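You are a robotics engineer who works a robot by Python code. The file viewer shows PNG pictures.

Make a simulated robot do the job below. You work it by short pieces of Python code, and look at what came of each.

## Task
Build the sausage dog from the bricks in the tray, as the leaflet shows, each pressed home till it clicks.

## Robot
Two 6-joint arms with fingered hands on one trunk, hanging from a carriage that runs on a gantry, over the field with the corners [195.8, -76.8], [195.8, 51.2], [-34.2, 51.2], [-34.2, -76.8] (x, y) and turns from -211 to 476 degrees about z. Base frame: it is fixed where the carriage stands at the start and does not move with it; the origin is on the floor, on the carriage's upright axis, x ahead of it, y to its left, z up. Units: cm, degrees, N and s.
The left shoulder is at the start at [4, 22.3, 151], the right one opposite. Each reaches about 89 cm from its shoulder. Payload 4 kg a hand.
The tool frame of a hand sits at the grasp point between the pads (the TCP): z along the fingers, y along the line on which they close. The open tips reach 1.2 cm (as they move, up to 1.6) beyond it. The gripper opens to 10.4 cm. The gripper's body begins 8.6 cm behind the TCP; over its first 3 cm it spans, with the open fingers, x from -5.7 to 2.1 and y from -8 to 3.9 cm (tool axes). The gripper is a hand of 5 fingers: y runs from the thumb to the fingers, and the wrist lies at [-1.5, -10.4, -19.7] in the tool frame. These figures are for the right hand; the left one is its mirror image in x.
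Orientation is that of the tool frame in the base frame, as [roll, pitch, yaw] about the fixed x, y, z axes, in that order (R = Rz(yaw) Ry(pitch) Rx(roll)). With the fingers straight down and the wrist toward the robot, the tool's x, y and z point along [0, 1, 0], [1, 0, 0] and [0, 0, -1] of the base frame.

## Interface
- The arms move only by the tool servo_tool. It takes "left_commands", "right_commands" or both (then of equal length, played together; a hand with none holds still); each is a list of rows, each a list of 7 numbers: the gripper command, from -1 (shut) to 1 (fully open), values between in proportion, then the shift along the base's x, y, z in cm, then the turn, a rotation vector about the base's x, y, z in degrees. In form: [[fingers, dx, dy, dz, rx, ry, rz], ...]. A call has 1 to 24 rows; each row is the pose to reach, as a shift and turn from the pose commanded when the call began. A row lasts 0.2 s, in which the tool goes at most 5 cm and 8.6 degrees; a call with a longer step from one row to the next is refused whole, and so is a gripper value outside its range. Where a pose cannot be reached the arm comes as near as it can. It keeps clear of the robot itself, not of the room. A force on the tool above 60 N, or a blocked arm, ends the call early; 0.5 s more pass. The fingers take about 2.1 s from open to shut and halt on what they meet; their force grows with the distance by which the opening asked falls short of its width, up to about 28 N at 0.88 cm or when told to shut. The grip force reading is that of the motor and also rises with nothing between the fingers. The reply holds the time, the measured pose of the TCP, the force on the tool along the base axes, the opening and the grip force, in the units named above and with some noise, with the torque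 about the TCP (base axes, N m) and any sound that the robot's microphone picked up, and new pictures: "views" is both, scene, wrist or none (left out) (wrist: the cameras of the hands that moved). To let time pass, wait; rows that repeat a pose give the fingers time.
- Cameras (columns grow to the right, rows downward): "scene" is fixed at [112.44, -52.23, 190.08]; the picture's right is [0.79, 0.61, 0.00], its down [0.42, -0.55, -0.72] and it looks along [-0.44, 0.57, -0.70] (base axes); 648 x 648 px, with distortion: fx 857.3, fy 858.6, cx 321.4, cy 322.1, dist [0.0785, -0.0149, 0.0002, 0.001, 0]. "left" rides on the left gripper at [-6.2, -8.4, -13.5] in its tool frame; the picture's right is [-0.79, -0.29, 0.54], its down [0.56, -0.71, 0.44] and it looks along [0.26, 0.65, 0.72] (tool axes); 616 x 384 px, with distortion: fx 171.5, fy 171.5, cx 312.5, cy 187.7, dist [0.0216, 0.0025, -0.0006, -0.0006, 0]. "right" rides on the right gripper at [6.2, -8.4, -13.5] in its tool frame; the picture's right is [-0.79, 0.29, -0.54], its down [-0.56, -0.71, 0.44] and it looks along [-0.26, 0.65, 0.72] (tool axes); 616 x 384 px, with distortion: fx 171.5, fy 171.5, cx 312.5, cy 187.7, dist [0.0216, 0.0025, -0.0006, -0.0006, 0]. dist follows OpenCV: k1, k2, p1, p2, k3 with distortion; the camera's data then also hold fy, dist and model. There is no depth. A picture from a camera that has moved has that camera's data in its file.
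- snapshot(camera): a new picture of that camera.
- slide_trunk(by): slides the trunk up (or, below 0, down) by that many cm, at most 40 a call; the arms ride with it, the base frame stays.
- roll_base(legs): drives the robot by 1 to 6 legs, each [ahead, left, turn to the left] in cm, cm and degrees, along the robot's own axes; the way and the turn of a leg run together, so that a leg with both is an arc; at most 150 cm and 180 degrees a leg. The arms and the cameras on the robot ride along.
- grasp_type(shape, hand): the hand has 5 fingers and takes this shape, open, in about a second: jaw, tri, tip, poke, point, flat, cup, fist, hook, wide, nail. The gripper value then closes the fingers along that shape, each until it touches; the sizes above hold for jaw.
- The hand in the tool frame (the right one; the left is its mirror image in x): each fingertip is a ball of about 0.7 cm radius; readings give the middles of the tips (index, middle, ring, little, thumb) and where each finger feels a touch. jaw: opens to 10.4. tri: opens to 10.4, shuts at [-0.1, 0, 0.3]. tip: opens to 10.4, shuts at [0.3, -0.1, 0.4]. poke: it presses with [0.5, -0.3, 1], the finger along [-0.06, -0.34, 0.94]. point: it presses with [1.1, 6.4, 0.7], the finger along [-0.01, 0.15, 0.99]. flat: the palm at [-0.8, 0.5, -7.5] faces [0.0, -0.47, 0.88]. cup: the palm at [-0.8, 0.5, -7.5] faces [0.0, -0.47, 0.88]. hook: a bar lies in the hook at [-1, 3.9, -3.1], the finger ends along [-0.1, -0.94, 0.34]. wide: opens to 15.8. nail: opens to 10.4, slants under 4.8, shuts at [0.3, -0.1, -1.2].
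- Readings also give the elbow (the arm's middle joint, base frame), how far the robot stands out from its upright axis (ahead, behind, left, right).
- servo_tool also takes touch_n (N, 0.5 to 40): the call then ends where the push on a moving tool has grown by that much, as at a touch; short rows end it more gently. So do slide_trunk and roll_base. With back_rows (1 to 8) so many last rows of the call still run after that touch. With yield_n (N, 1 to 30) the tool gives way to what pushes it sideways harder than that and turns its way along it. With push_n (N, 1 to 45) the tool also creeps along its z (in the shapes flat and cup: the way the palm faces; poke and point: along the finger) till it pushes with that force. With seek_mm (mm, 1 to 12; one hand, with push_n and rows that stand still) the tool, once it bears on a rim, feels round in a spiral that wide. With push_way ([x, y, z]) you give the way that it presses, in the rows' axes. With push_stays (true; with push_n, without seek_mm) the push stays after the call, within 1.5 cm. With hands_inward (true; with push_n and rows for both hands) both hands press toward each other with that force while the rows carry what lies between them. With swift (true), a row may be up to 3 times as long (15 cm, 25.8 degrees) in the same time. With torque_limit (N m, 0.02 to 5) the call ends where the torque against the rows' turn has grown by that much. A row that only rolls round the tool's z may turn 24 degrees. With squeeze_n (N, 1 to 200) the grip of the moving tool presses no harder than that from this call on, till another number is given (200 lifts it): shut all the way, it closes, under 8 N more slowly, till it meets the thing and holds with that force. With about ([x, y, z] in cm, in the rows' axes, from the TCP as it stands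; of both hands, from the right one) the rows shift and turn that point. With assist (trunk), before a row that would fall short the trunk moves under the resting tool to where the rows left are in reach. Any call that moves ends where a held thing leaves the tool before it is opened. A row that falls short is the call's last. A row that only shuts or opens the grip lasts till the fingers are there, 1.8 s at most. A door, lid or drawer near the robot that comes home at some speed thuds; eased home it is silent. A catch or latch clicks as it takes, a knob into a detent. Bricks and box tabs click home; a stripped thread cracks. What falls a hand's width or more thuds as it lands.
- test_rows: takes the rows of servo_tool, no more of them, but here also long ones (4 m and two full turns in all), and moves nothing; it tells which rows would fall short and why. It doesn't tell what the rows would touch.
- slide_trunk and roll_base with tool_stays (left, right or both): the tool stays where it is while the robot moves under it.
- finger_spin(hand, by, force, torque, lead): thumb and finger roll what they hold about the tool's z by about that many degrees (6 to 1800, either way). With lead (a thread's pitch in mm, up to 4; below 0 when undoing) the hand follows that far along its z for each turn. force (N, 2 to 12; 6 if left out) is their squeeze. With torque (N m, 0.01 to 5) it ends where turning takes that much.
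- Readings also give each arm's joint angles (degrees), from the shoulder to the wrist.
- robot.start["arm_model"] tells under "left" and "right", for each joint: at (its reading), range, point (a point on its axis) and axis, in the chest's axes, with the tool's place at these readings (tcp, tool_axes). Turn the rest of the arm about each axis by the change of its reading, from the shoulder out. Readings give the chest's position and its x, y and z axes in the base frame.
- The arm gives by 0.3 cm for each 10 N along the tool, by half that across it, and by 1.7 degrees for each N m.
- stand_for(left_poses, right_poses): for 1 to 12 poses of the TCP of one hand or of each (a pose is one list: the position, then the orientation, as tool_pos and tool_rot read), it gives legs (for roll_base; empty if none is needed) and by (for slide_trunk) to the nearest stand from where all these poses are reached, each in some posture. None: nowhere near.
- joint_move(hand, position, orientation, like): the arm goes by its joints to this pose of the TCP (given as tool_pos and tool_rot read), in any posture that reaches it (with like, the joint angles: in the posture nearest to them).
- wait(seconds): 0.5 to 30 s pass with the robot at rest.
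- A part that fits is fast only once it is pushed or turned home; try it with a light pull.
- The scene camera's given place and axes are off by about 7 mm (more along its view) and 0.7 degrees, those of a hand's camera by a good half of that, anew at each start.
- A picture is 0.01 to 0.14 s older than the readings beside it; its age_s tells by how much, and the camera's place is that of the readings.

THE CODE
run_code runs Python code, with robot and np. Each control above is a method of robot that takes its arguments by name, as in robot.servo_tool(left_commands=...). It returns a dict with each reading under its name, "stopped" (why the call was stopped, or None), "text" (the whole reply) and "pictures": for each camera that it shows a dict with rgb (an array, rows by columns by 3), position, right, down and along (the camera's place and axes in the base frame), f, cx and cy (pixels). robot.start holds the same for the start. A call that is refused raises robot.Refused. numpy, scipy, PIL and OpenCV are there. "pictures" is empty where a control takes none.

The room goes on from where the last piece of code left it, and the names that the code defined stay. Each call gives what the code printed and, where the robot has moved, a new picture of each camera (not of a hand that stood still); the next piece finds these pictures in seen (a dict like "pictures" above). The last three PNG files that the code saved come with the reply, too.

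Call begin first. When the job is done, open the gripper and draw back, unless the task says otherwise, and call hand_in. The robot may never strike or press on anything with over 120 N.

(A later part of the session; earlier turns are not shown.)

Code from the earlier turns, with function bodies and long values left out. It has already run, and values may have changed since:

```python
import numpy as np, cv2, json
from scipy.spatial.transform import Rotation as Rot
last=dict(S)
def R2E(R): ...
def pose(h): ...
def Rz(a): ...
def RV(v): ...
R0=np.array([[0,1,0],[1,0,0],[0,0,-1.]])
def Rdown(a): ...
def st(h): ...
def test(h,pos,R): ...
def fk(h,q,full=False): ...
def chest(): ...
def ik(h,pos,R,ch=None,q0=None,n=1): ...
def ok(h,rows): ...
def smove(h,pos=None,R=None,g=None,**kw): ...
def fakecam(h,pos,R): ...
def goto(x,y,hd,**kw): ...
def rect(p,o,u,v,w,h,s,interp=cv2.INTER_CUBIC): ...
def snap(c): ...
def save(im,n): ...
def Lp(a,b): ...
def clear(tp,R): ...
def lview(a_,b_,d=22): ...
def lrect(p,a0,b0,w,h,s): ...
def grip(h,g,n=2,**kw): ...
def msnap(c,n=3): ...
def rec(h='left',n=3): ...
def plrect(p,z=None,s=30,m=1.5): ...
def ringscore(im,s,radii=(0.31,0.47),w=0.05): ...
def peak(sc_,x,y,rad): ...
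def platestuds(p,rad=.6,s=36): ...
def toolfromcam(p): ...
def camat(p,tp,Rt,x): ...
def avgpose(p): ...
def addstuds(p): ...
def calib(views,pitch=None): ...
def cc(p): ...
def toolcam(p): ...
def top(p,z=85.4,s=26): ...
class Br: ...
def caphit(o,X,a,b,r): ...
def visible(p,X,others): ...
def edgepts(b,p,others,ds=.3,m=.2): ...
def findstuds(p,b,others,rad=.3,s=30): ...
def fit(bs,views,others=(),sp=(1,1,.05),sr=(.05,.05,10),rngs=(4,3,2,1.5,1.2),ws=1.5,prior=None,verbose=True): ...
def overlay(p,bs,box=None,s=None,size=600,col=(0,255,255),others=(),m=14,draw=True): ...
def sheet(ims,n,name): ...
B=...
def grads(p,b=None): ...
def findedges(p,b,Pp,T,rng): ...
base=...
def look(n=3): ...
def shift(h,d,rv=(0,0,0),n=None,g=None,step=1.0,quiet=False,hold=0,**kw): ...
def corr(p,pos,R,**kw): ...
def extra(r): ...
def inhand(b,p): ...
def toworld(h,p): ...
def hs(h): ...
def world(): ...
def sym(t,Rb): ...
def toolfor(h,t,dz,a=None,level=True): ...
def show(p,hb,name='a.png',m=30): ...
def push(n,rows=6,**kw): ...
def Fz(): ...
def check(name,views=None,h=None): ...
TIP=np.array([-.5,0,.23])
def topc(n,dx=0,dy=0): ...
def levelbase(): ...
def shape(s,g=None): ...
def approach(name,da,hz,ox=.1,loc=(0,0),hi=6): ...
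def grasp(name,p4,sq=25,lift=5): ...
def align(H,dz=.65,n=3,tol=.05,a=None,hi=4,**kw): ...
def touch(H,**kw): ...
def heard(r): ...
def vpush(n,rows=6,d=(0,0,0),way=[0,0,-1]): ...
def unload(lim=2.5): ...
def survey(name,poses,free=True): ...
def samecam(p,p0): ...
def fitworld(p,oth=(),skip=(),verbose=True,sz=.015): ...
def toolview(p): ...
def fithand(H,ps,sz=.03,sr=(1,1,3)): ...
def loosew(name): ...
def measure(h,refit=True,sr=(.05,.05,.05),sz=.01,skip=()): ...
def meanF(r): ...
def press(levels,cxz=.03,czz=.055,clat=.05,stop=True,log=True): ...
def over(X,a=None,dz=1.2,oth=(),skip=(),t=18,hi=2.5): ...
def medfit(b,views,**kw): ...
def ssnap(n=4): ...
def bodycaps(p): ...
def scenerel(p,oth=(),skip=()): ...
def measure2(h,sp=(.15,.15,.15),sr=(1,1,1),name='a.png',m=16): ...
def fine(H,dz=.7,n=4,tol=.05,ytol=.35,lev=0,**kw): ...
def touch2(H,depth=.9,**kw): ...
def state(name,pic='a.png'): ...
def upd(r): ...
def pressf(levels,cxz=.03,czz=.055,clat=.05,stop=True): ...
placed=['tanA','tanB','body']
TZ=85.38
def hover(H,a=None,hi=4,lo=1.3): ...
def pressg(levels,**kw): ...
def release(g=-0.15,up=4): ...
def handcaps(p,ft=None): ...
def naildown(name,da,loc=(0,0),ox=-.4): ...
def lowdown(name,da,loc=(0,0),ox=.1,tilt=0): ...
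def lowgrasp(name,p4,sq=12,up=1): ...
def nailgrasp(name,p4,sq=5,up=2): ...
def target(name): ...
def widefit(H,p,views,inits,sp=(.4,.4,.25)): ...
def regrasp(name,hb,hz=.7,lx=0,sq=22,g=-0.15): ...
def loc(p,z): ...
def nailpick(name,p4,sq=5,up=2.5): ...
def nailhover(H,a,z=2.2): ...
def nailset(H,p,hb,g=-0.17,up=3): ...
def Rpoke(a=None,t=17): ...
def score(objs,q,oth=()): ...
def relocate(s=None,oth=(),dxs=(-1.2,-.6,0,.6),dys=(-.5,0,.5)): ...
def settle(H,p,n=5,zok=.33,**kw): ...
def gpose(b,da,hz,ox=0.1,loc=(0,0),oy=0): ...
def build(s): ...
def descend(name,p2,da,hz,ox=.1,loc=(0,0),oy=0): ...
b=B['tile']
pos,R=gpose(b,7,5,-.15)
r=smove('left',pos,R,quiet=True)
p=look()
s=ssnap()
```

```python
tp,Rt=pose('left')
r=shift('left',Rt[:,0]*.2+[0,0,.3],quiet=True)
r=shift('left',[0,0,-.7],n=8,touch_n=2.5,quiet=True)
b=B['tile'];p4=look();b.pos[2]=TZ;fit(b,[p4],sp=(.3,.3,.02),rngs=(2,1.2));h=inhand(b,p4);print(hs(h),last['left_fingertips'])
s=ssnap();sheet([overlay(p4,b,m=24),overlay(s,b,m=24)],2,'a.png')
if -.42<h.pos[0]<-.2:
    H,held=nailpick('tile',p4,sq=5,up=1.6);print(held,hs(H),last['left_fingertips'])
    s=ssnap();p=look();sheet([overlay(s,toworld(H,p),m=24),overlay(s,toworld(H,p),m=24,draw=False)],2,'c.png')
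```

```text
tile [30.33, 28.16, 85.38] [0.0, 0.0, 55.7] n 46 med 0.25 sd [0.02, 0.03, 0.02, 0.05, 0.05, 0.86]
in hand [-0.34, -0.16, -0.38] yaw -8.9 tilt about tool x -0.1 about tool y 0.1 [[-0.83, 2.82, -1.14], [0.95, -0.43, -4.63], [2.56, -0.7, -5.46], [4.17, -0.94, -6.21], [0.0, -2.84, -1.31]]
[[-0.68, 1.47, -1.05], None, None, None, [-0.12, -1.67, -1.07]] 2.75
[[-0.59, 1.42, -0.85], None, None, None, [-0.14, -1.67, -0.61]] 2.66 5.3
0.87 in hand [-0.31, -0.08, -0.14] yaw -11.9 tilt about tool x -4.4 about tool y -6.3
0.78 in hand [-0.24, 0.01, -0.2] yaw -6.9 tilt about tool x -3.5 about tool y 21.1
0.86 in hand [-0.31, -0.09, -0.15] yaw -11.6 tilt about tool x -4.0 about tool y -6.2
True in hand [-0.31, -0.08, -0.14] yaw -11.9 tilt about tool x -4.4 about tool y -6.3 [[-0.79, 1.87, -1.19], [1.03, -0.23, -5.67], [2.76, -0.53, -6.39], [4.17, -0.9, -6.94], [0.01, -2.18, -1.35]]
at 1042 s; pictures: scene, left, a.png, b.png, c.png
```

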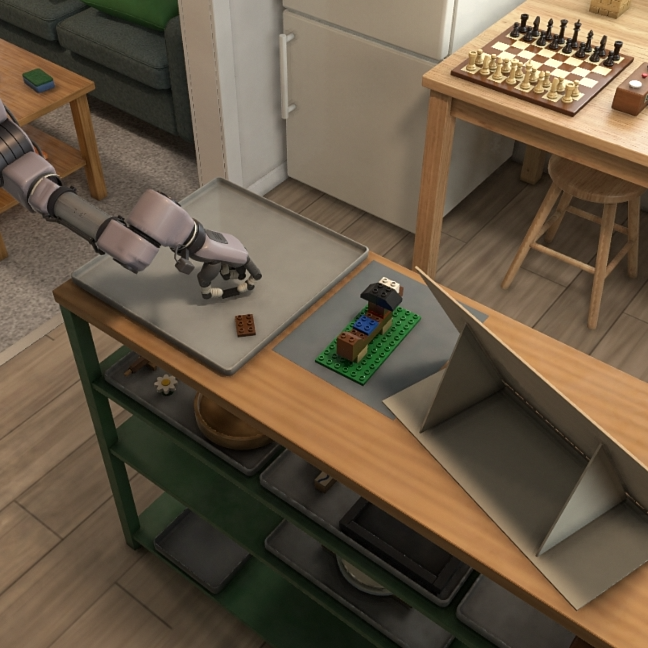

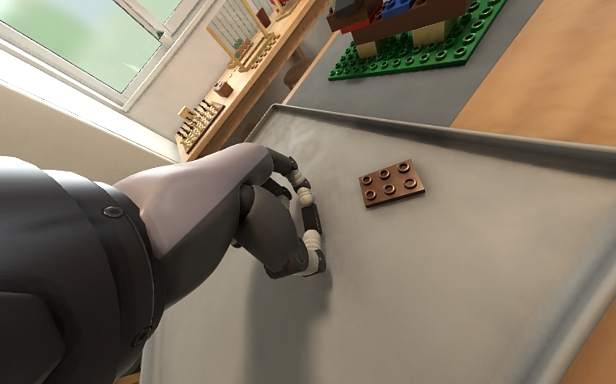

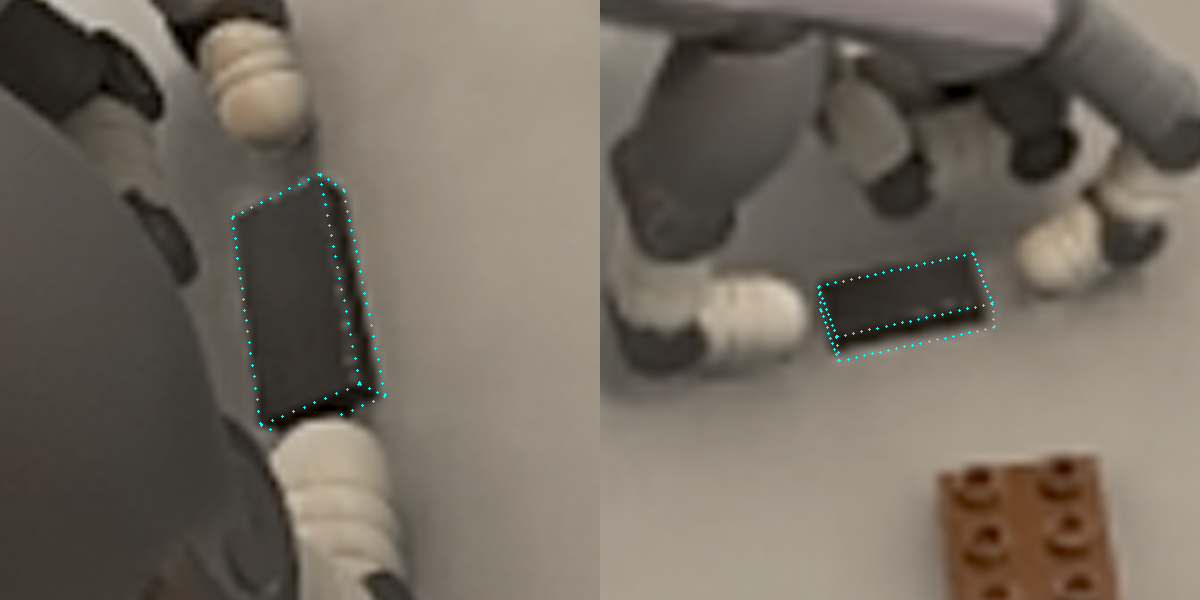

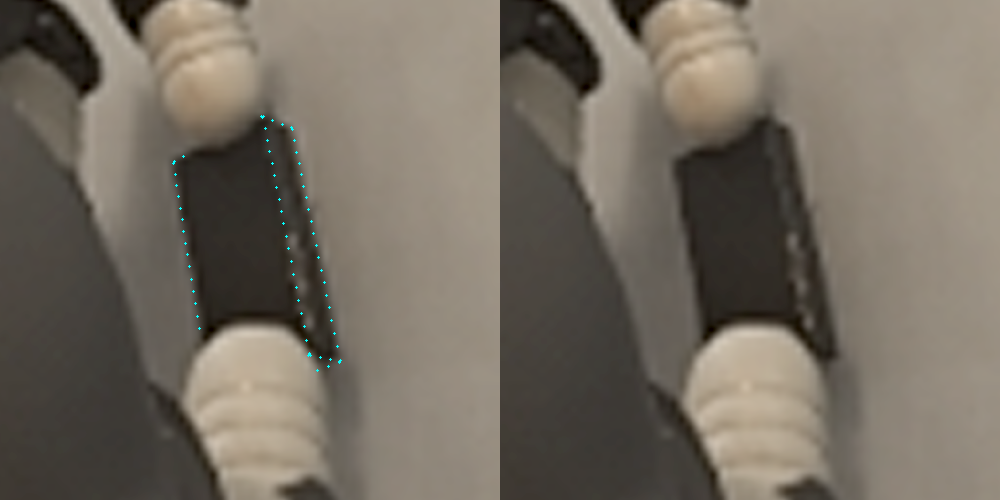

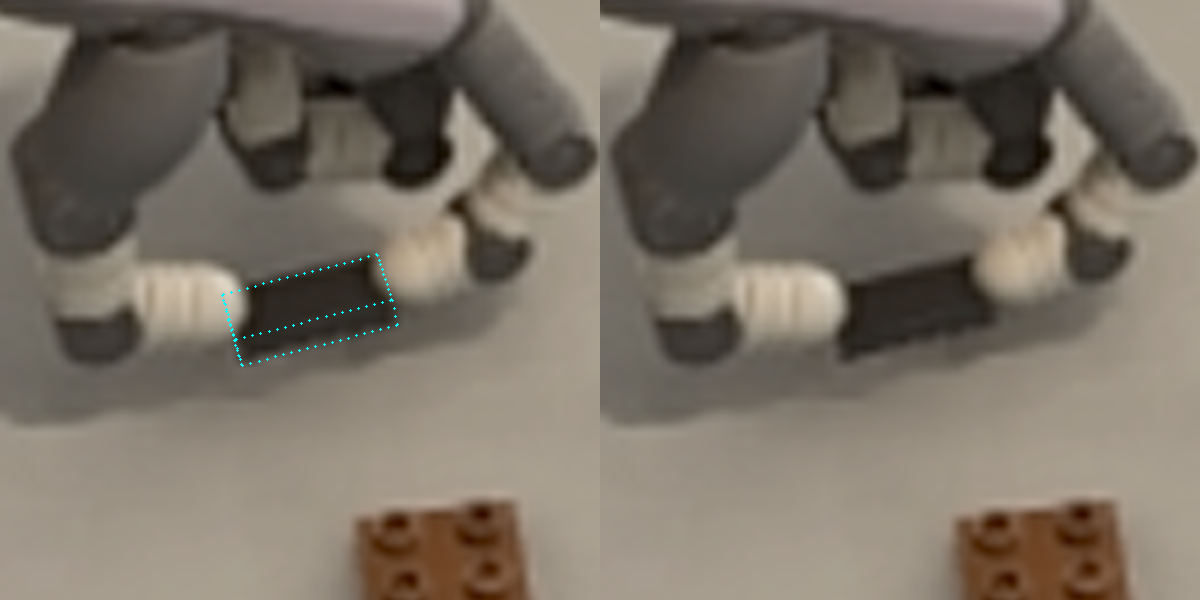

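```python
t=B['top'];t.pos[2]=TZ;p=look(2);fit(t,[p],sp=(.5,.5,.05))
hb=toworld(H,p);fit(hb,[p],sp=(.2,.2,.1),sr=(4,4,4),rngs=(2,1.2),verbose=False);H=inhand(hb,p);print(hs(H))
T=B['tile'].copy();T.pos=t.W([-.8,0,t.h+.36])[0];T.R=Rz(t.yaw()+90);print(T)
pos,R=toolfor(H,T,.9)
r=shift('left',[0,0,pos[2]-p['tp'][2]],quiet=True)
r=smove('left',pos,R,quiet=True);print(r.get('left_touch'),r['left_gripper_width'])
p=look(2);hb=toworld(H,p);fit(t,[p],others=[hb],sp=(.3,.3,.05));fit(hb,[p],sp=(.2,.2,.1),sr=(4,4,4),rngs=(2,1.2));H=inhand(hb,p);print(hs(H))
T.pos=t.W([-.8,0,t.h+.36])[0];e=hb.pos-T.pos;print(e.round(2))
s=ssnap();sheet([overlay(p,[hb,t]),overlay(s,[hb,t])],2,'a.png')
if r['left_gripper_width']>2 and np.hypot(*e[:2])<.5:
    r=shift('left',[-e[0],-e[1],-.3],quiet=True,touch_n=2)
    r=shift('left',[0,0,-.9],n=9,touch_n=1.5,quiet=True);print(r['stopped'],r.get('left_touch'))
    p=look(2);hb=toworld(H,p);fit(hb,[p],sp=(.2,.2,.1),sr=(4,4,4),rngs=(2,1.2));print(hs(inhand(hb,p)),(hb.pos-T.pos).round(2))
    s=ssnap();sheet([overlay(p,[hb,t]),overlay(s,[hb,t])],2,'b.png')
```

```text
top [37.04, 24.32, 85.36] [-0.0, 0.0, -42.9] n 79 med 0.1 sd [0.01, 0.02, 0.04, 0.05, 0.05, 0.33]
in hand [-0.32, -0.08, -0.14] yaw -12.5 tilt about tool x -5.2 about tool y -7.2
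tile [36.45, 24.86, 86.36] [0.0, 0.0, 47.1]
[[-0.52, 1.38, -0.93], None, None, None, [-0.25, -1.69, -0.63]] 2.66
top [37.04, 24.29, 85.36] [-0.0, 0.0, -42.6] n 63 med 0.13 sd [0.01, 0.03, 0.05, 0.05, 0.05, 0.61]
tile [36.46, 25.08, 87.23] [-2.9, -8.2, 49.4] n 33 med 0.25 sd [0.03, 0.08, 0.09, 2.57, 2.83, 1.54]
in hand [-0.34, -0.09, -0.14] yaw -10.8 tilt about tool x -7.6 about tool y -4.4
[0.01 0.25 0.87]
stopped in row 8 (left hand): the force on the tool changed by as much as was asked; the commanded pose now lies on the row's line, as far along as the tool got [[-0.6, 1.42, -0.89], None, None, None, [-0.2, -1.69, -0.75]]
tile [36.42, 24.73, 86.46] [2.5, -7.8, 47.4] n 32 med 0.26 sd [0.03, 0.08, 0.09, 2.66, 2.78, 1.72]
in hand [-0.3, -0.13, -0.16] yaw -12.1 tilt about tool x -8.2 about tool y 0.7 [-0.04 -0.1   0.1 ]
at 1048 s; pictures: scene, left, a.png, b.png
```

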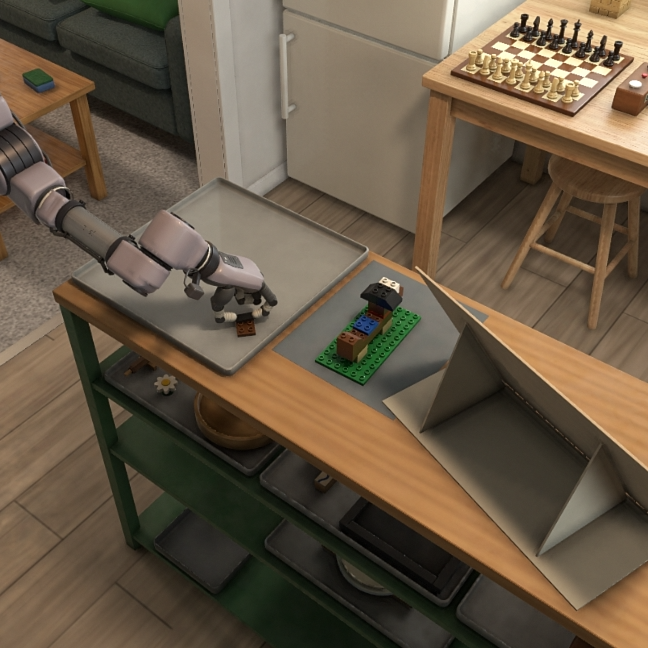

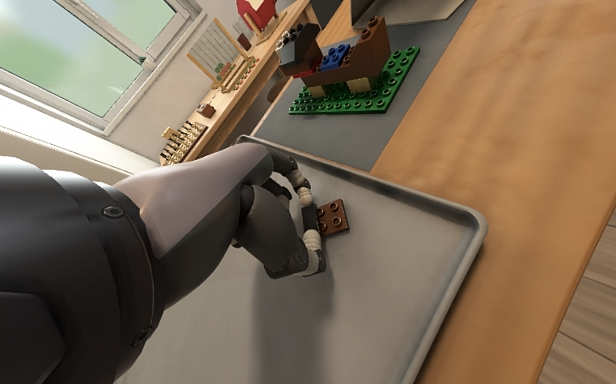

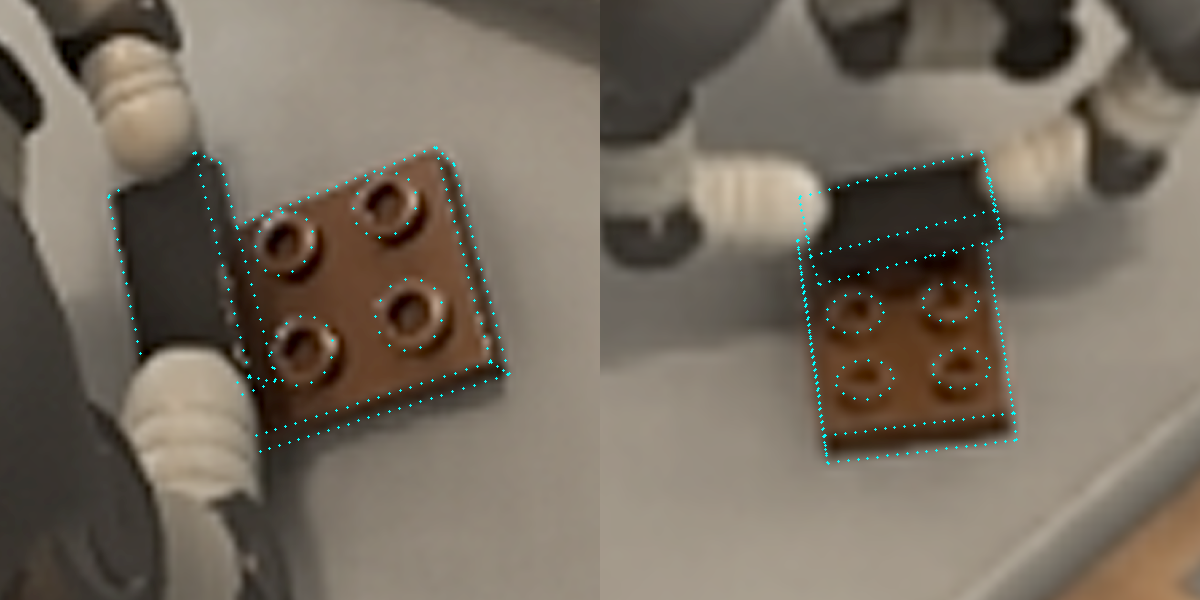

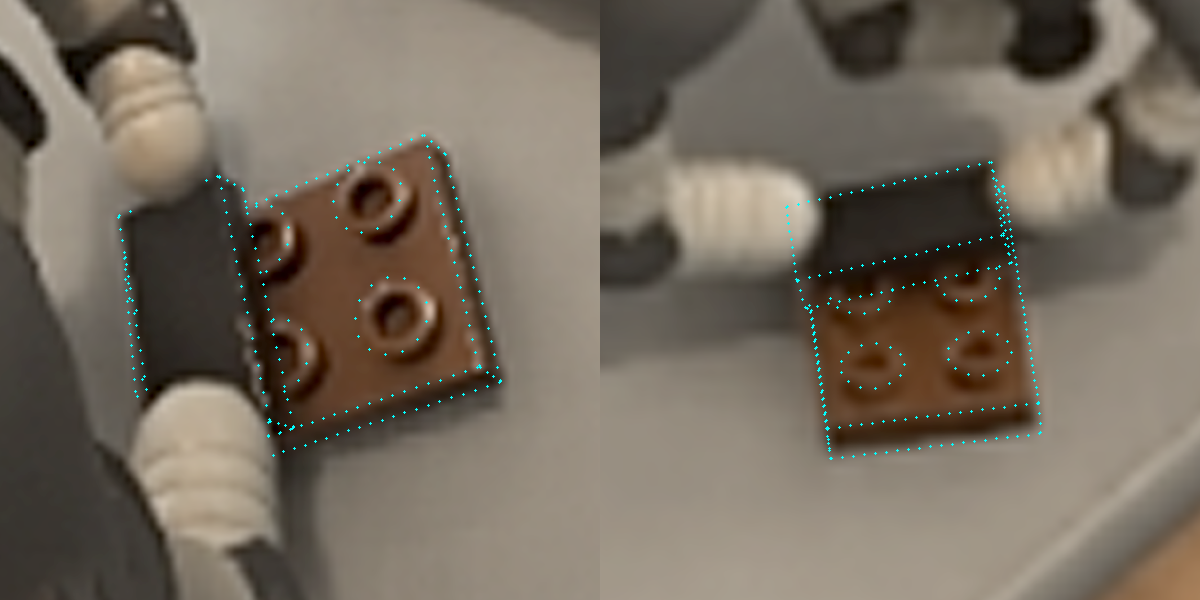

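```python
r=grip('left',-.17,2);r=shift('left',[0,0,4],quiet=True)
shape('tip',-.22)
b=B['tile'];b.pos=T.pos.copy();b.R=T.R.copy()
p=look();fit(t,[p],others=[b],sp=(.3,.3,.05));fit(b,[p],sp=(.3,.3,.08),sr=(2,2,4),rngs=(3,2,1.2));print(t.R.T@(b.pos-t.pos))
s=ssnap();sheet([overlay(p,[b,t]),overlay(s,[b,t])],2,'a.png');print(last['left_fingertips'])
```

```text
top [37.03, 24.31, 85.36] [-0.0, 0.0, -42.1] n 61 med 0.1 sd [0.02, 0.03, 0.05, 0.05, 0.05, 0.62]
tile [36.4, 24.79, 86.38] [0.5, -1.5, 50.2] n 43 med 0.21 sd [0.03, 0.06, 0.08, 1.75, 1.72, 1.26]
[-0.78745919 -0.07179862  1.01550625]
[[-0.79, 2.55, 0.41], [0.98, -0.38, -4.75], [2.55, -0.73, -5.46], [4.16, -1.02, -6.16], [-0.04, -2.83, 0.35]]
at 1055 s; pictures: scene, left, a.png
```

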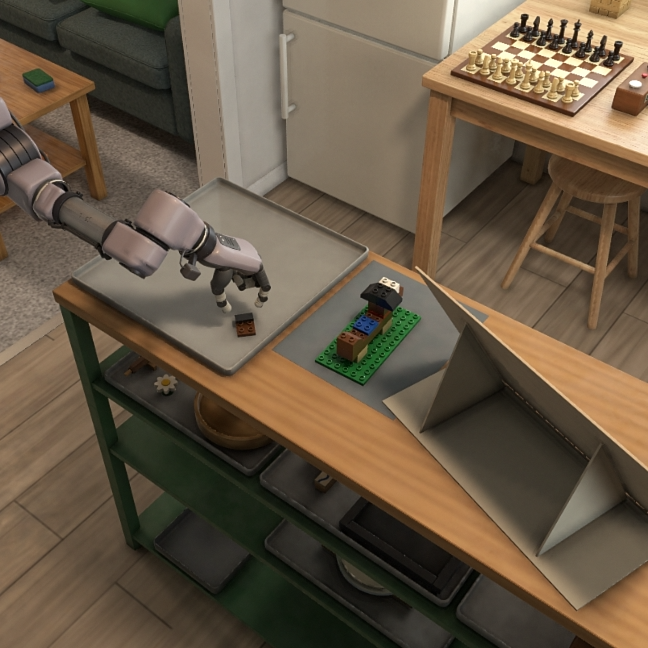

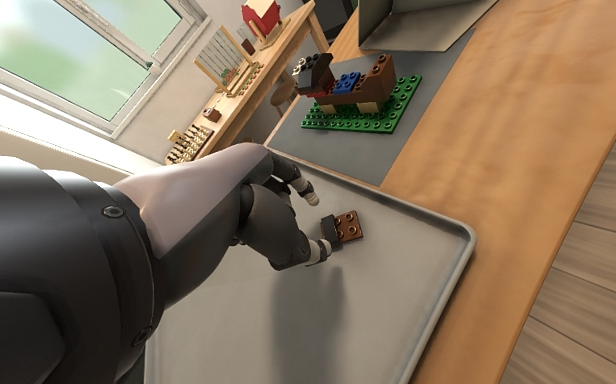

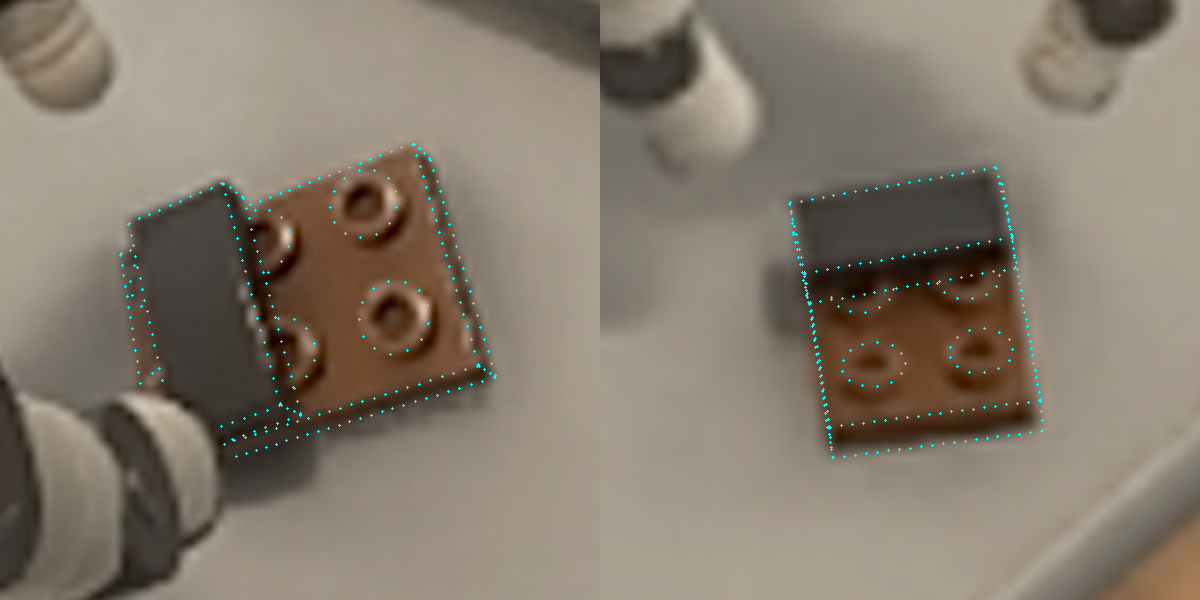

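```python
ZT=86.38
def refit(p):
    b.pos[2]=ZT;b.R=Rz(b.yaw());fit(b,[p],sp=(.3,.3,.02),rngs=(2,1.2));h=inhand(b,p);print(hs(h));return h
refit(p)
def gp(hz): return gpose(b,10.5,ZT-TZ+hz,-.3,oy=-.08)
r=corr(p,*gp(2.4),quiet=True);p=look();refit(p)
r=corr(p,*gp(.87),quiet=True,step=.3,touch_n=2.5);print(r['stopped'],r.get('left_touch'))
p4=look();h=refit(p4)
for i in range(2):
    d=np.array([h.pos[0]+.3,0,h.pos[2]-.85])
    if np.abs(d).max()<.05: break
    r=shift('left',p4['Rt']@d,quiet=True);p4=look();h=refit(p4)
s=ssnap();sheet([overlay(p4,[b],m=22),overlay(s,[b],m=22)],2,'a.png');print(last['left_fingertips'],last['left_tool_pos'])
```

```text
tile [36.41, 24.8, 86.38] [0.0, -0.0, 51.2] n 42 med 0.17 sd [0.02, 0.03, 0.02, 0.05, 0.05, 1.11]
in hand [-0.38, 0.04, 3.86] yaw -8.5 tilt about tool x 0.0 about tool y -0.0
tile [36.43, 24.92, 86.38] [0.0, -0.0, 49.9] n 35 med 0.15 sd [0.02, 0.03, 0.02, 0.05, 0.05, 0.99]
in hand [-0.25, -0.12, 2.63] yaw -11.7 tilt about tool x -0.0 about tool y -0.0
None None
tile [36.44, 24.88, 86.38] [0.0, -0.0, 50.6] n 35 med 0.24 sd [0.02, 0.03, 0.02, 0.05, 0.05, 1.0]
in hand [-0.29, -0.15, 0.64] yaw -10.0 tilt about tool x 0.3 about tool y 0.0
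tile [36.51, 24.84, 86.38] [0.0, -0.0, 50.3] n 35 med 0.2 sd [0.02, 0.03, 0.02, 0.05, 0.05, 1.04]
in hand [-0.28, -0.08, 0.94] yaw -10.4 tilt about tool x 0.3 about tool y 0.0
tile [36.43, 24.8, 86.38] [0.0, -0.0, 50.6] n 33 med 0.21 sd [0.02, 0.03, 0.02, 0.05, 0.05, 1.02]
in hand [-0.28, -0.11, 0.81] yaw -10.0 tilt about tool x 0.3 about tool y 0.1
[[-0.79, 2.55, 0.41], [0.98, -0.38, -4.75], [2.55, -0.73, -5.46], [4.16, -1.02, -6.16], [-0.04, -2.83, 0.35]] [36.3, 25.01, 87.19]
at 1060 s; pictures: scene, left, a.png
```

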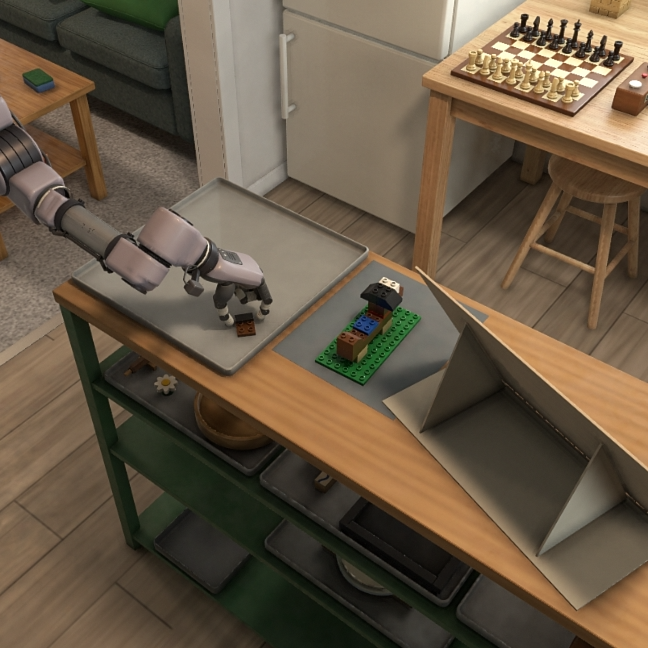

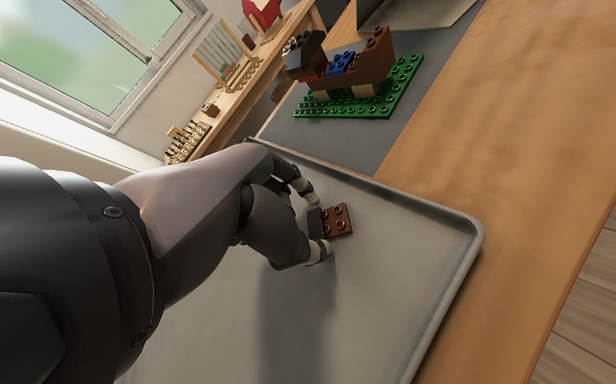

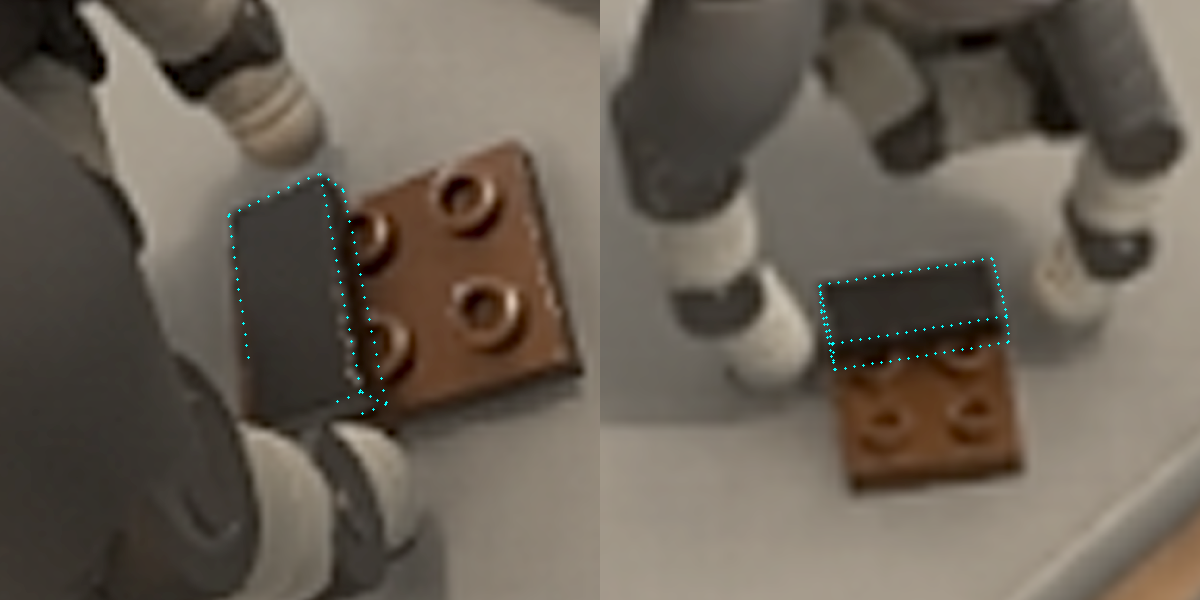

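```python
H=grasp('tile',p4,sq=12,lift=1.6)
s=ssnap();p=look();sheet([overlay(s,toworld(H,p),m=24),overlay(s,toworld(H,p),m=24,draw=False)],2,'c.png')
```

```text
left_ft_force: [-0.3, -0.1, -0.3] | left_mean force: [0.14, -0.15, 0.12] | left_ft_torque: [0.0, 0.01, 0.0] | left_gripper_width: 2.77 | left_grip_force: 12.6 | left_touch: [[-0.44, 1.54, 0.46], -, -, -, [0.01, -1.57, 0.35]] | left joints allow a turn about the tool's z of: [130.0, -50.0] | stops so far: 2
[[-0.75, 1.93, 0.47], [0.92, -0.34, -5.54], [2.6, -0.63, -6.23], [4.16, -0.85, -6.85], [0.15, -2.08, 0.26]]
tile [36.45, 25.0, 86.38] [0.6, 0.0, 49.3] n 26 med 0.16 sd [0.06, 0.07, 0.04, 1.4, 1.41, 1.39]
in hand [-0.2, 0.08, 0.81] yaw -11.3 tilt about tool x 0.2 about tool y 0.6
left_ft_force: [0.1, -0.3, -0.3] | left_ft_torque: [-0.02, -0.02, -0.03] | left_gripper_width: 2.78 | left_grip_force: 11.6 | left_touch: [[-0.59, 1.52, 0.44], -, -, -, [-0.06, -1.61, 0.34]] | left joints allow a turn about the tool's z of: [140.0, -60.0] | stops so far: 2
tile [36.5, 24.96, 87.98] [1.0, -0.0, 50.6] n 20 med 0.24 sd [0.06, 0.07, 0.04, 1.45, 1.47, 1.69]
in hand [-0.23, 0.09, 0.81] yaw -10.0 tilt about tool x 0.1 about tool y 1.0
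at 1064 s; pictures: scene, left, b.png, c.png
```

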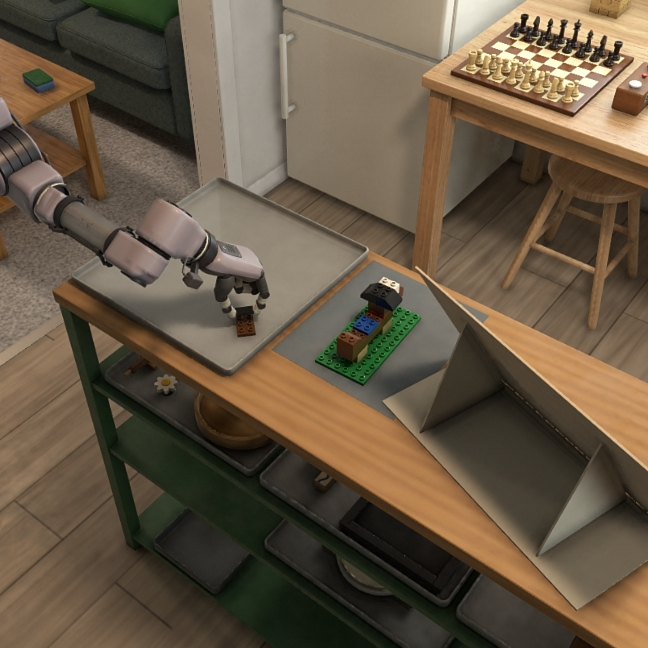

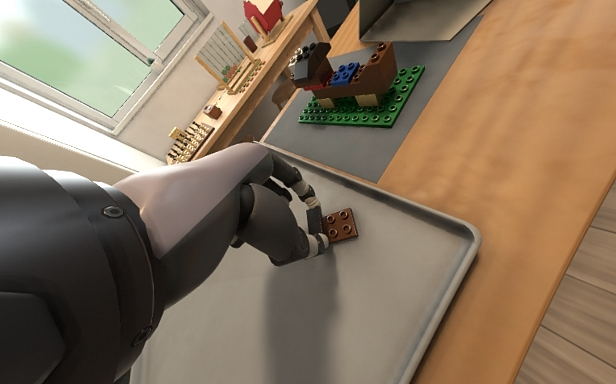

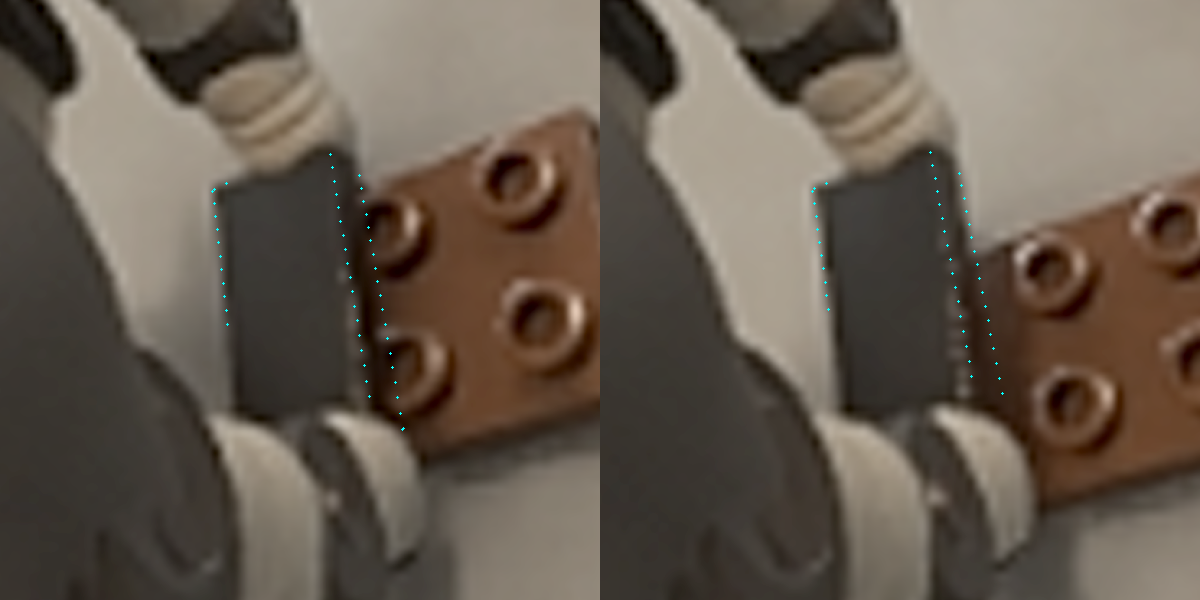

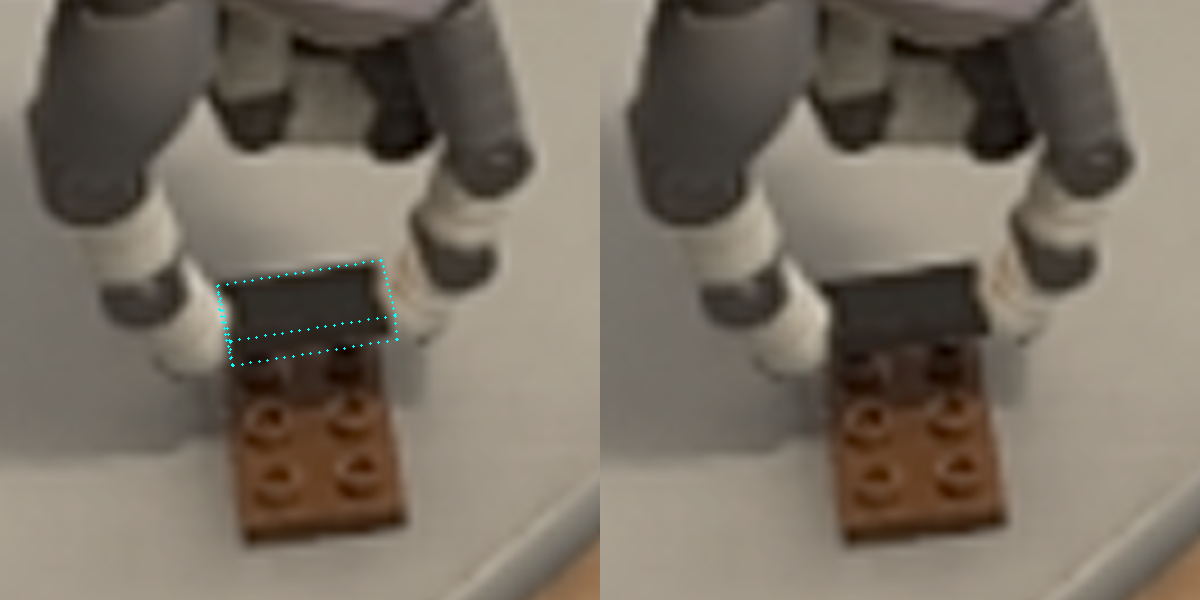

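```python
r=smove('left',[32,33,88.8],Rdown(40),quiet=True);print(r.get('left_touch'),r['left_gripper_width'])
p=look(4);s=ssnap()
hb=toworld(H,p)
for ty in (0,8,16):
    h=H.copy();h.R=RV([0,ty,0])@h.R;h.pos=H.pos.copy();hb=toworld(h,p)
    sd=fit(hb,[p],sp=(.2,.2,.04),sr=(2,8,4),rngs=(2,1.5,1.2),verbose=False);print(hs(inhand(hb,p)),sd.round(2))
hb=toworld(H,p)
sheet([overlay(p,hb,m=10),overlay(p,hb,m=10,draw=False),overlay(s,hb,m=10),overlay(s,hb,m=10,draw=False)],2,'a.png')
```

```text
[[-0.57, 1.47, 0.41], None, None, None, [-0.13, -1.65, 0.3]] 2.78
in hand [-0.2, 0.1, 0.82] yaw -9.8 tilt about tool x 3.2 about tool y 4.1 [0.07 0.06 0.04 1.79 5.45 2.25]
in hand [-0.15, 0.1, 0.81] yaw -9.2 tilt about tool x 6.5 about tool y 16.0 [0.18 0.1  0.04 1.88 5.56 2.47]
in hand [-0.14, 0.12, 0.81] yaw -8.8 tilt about tool x 4.9 about tool y 22.3 [0.17 0.1  0.04 1.79 4.68 2.11]
at 1066 s; pictures: scene, left, a.png
```

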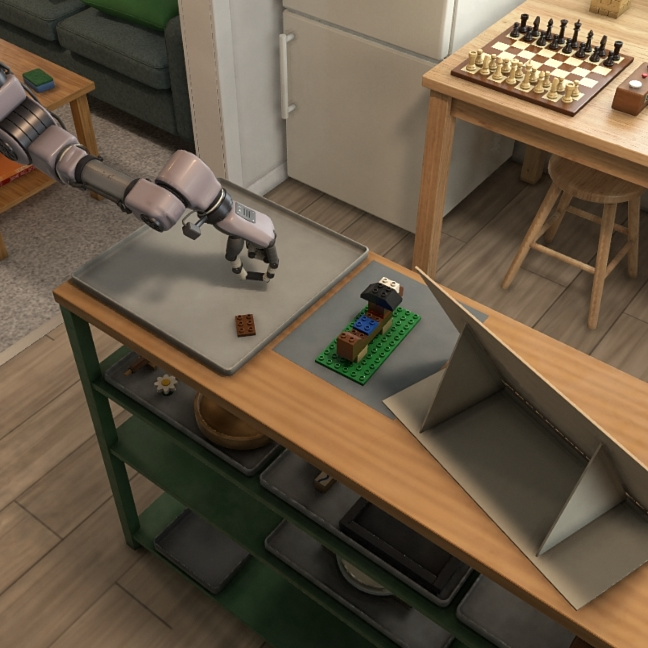

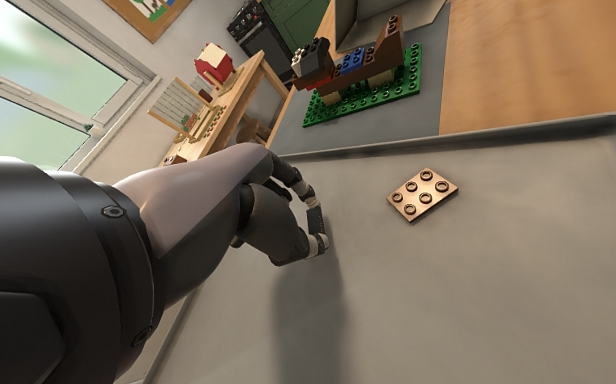

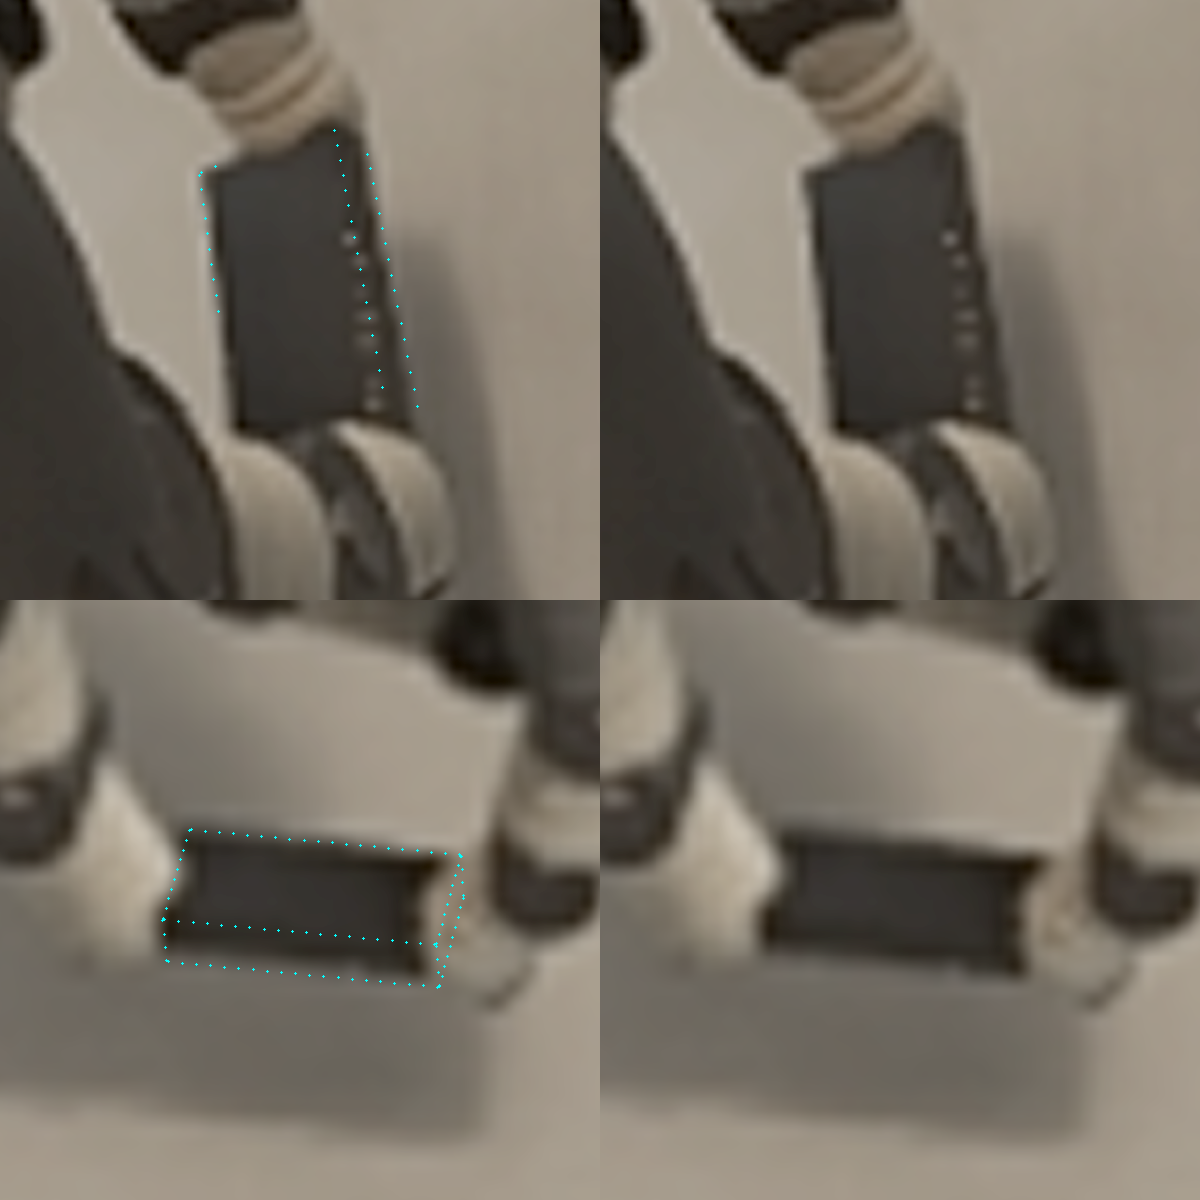

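```python
H.pos=np.array([-.22,.05,.81]);H.R=R0.T@Rot.from_euler('zyx',[0,0,0],degrees=True).as_matrix() if False else H.R
print(hs(H))
tp,Rt=pose('left');r=smove('left',[36,30,100],Rdown(14),quiet=True);print(r.get('left_touch'),r['left_gripper_width'])
goto(-3,2,0)
print(pose('left')[0],last['left_gripper_width'])
p,hb,h2=hover(H,a=14,hi=4.5,lo=2.8)
```

```text
in hand [-0.22, 0.05, 0.81] yaw -10.0 tilt about tool x 0.1 about tool y 1.0
[[-0.65, 1.52, 0.46], None, None, None, [-0.07, -1.56, 0.24]] 2.78
[-2.91, 1.97, 0.0] [60.7, 9.4, 49.1, 33.3]
[52.84 44.57 99.74] 2.78
base [55.55, 35.32, 84.85] [0.0, -0.0, 93.4] n 748 med 0.28 sd [0.01, 0.01, 0.01, 0.04, 0.04, 0.05]
in hand [-0.22, 0.13, 0.89] yaw -10.1 tilt about tool x 0.2 about tool y 0.5 | off [0.08 0.02 2.76] rot [ 0.2 -0.6 -0.4] sd [0.06 0.04 0.06 0.91 0.91 0.76] F [0.7, -0.5, -0.7] plate [55.7  35.24 84.87] 93.5
at 1072 s; pictures: scene, right, left, a.png
```

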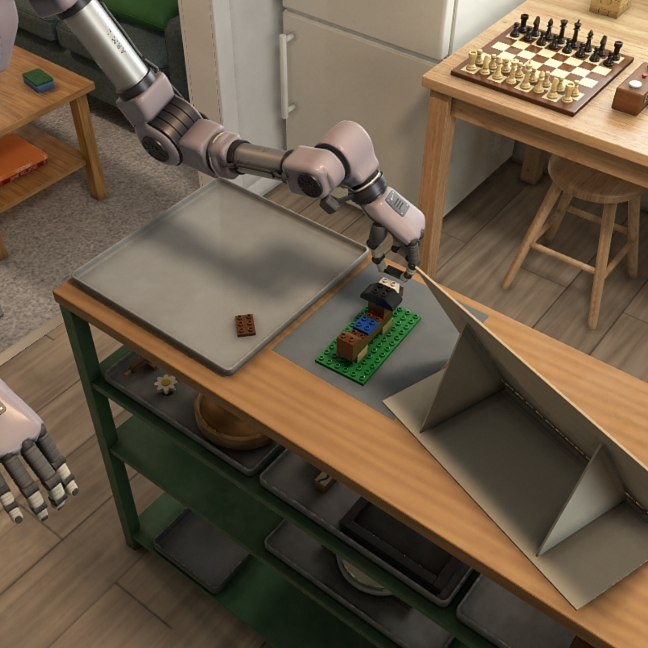

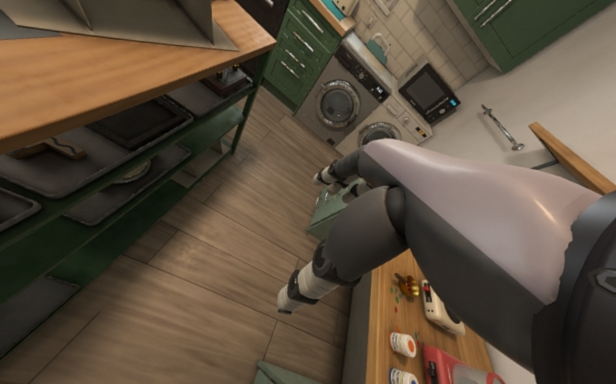

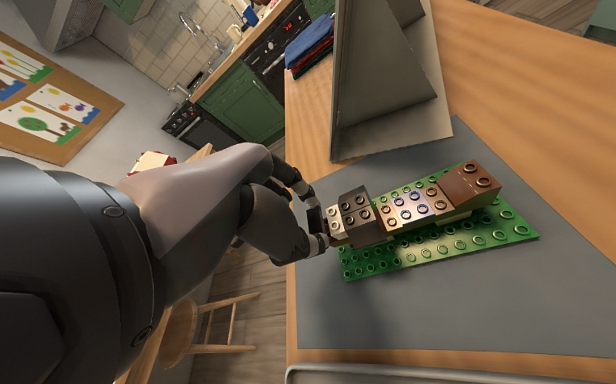

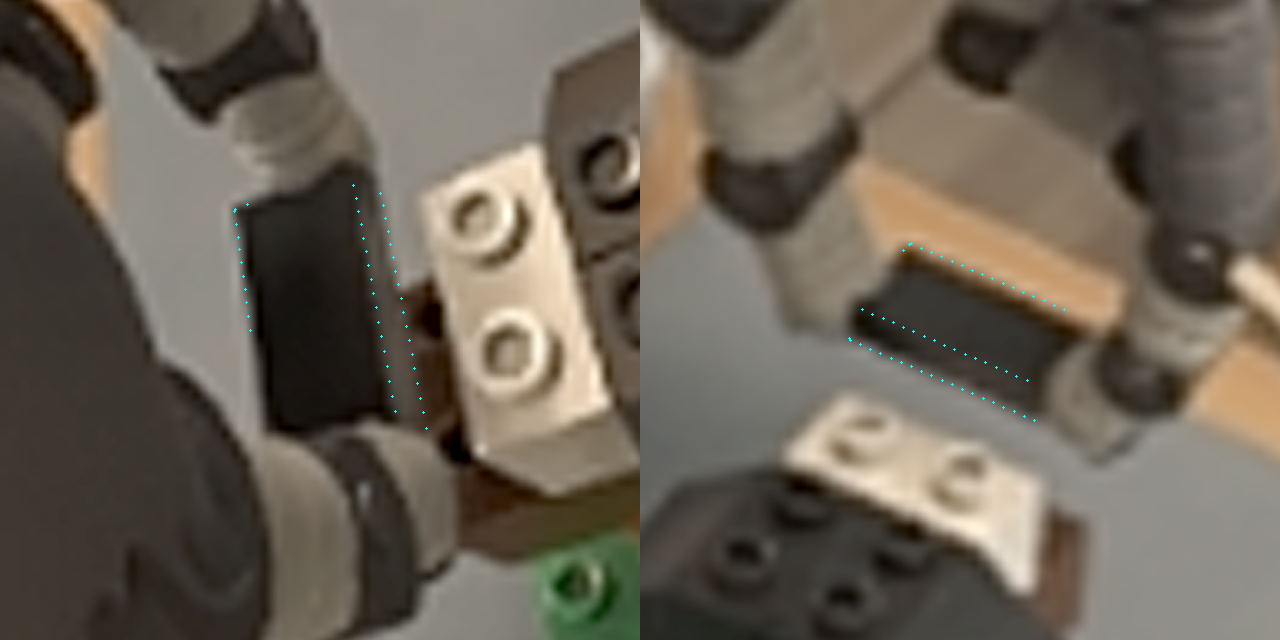

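```python
def tcpl(p): return (base.R.T@(p['tp']-base.pos)).round(2)
print(tcpl(p))
e=p['e'];d=base.R@(np.array([.25,0,2.7])-e);d[2]=0
r=shift('left',d,quiet=True)
r=shift('left',[0,0,-1.95],step=.25,touch_n=2.5,quiet=True);extra(r)
p,hb,h2=measure2(H,name='b.png');print(tcpl(p),last['left_fingertips'])
if not r['stopped']:
    q=tcpl(p);d=base.R@np.array([7.44-q[0],.05-q[1],0])
    r=shift('left',d,n=3,quiet=True,touch_n=2.5)
    p,hb,h2=measure2(H);print(tcpl(p),last['left_fingertips'])
```

```text
[ 7.48  0.18 10.69]
left_ft_force: [-0.2, 0.7, 0.1] | left_ft_torque: [0.03, 0.01, 0.01] | left_gripper_width: 2.86 | left_grip_force: 12.4 | left_touch: [[-0.63, 1.46, 0.38], -, -, -, [-0.02, -1.59, 0.13]] | left joints allow a turn about the tool's z of: [80.0, -110.0] | stops so far: 2
in hand [-0.23, 0.1, 0.84] yaw -10.1 tilt about tool x 0.2 about tool y 1.0 | off [ 0.1  -0.07  0.79] rot [ 0.2 -1.  -0.3] sd [0.08 0.08 0.09 1.   0.96 0.93] F [0.1, 0.4, -0.3] plate [55.68 35.18 84.86] 93.4
[7.51 0.08 8.67] [[-0.75, 1.93, 0.47], [1.02, -0.18, -5.91], [2.7, -0.4, -6.59], [4.35, -0.77, -7.0], [0.01, -2.1, 0.21]]
in hand [-0.25, 0.09, 0.84] yaw -10.0 tilt about tool x 0.1 about tool y 1.0 | off [ 0.04 -0.09  0.68] rot [ 0.2 -1.  -0.3] sd [0.08 0.07 0.09 1.   0.96 0.93] F [0.3, 0.6, 0.1] plate [55.66 35.27 84.85] 93.4
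[7.47 0.05 8.56] [[-0.75, 1.93, 0.47], [1.02, -0.18, -5.91], [2.7, -0.4, -6.59], [4.35, -0.77, -7.0], [0.01, -2.1, 0.21]]
at 1077 s; pictures: scene, left, b.png, a.png
```

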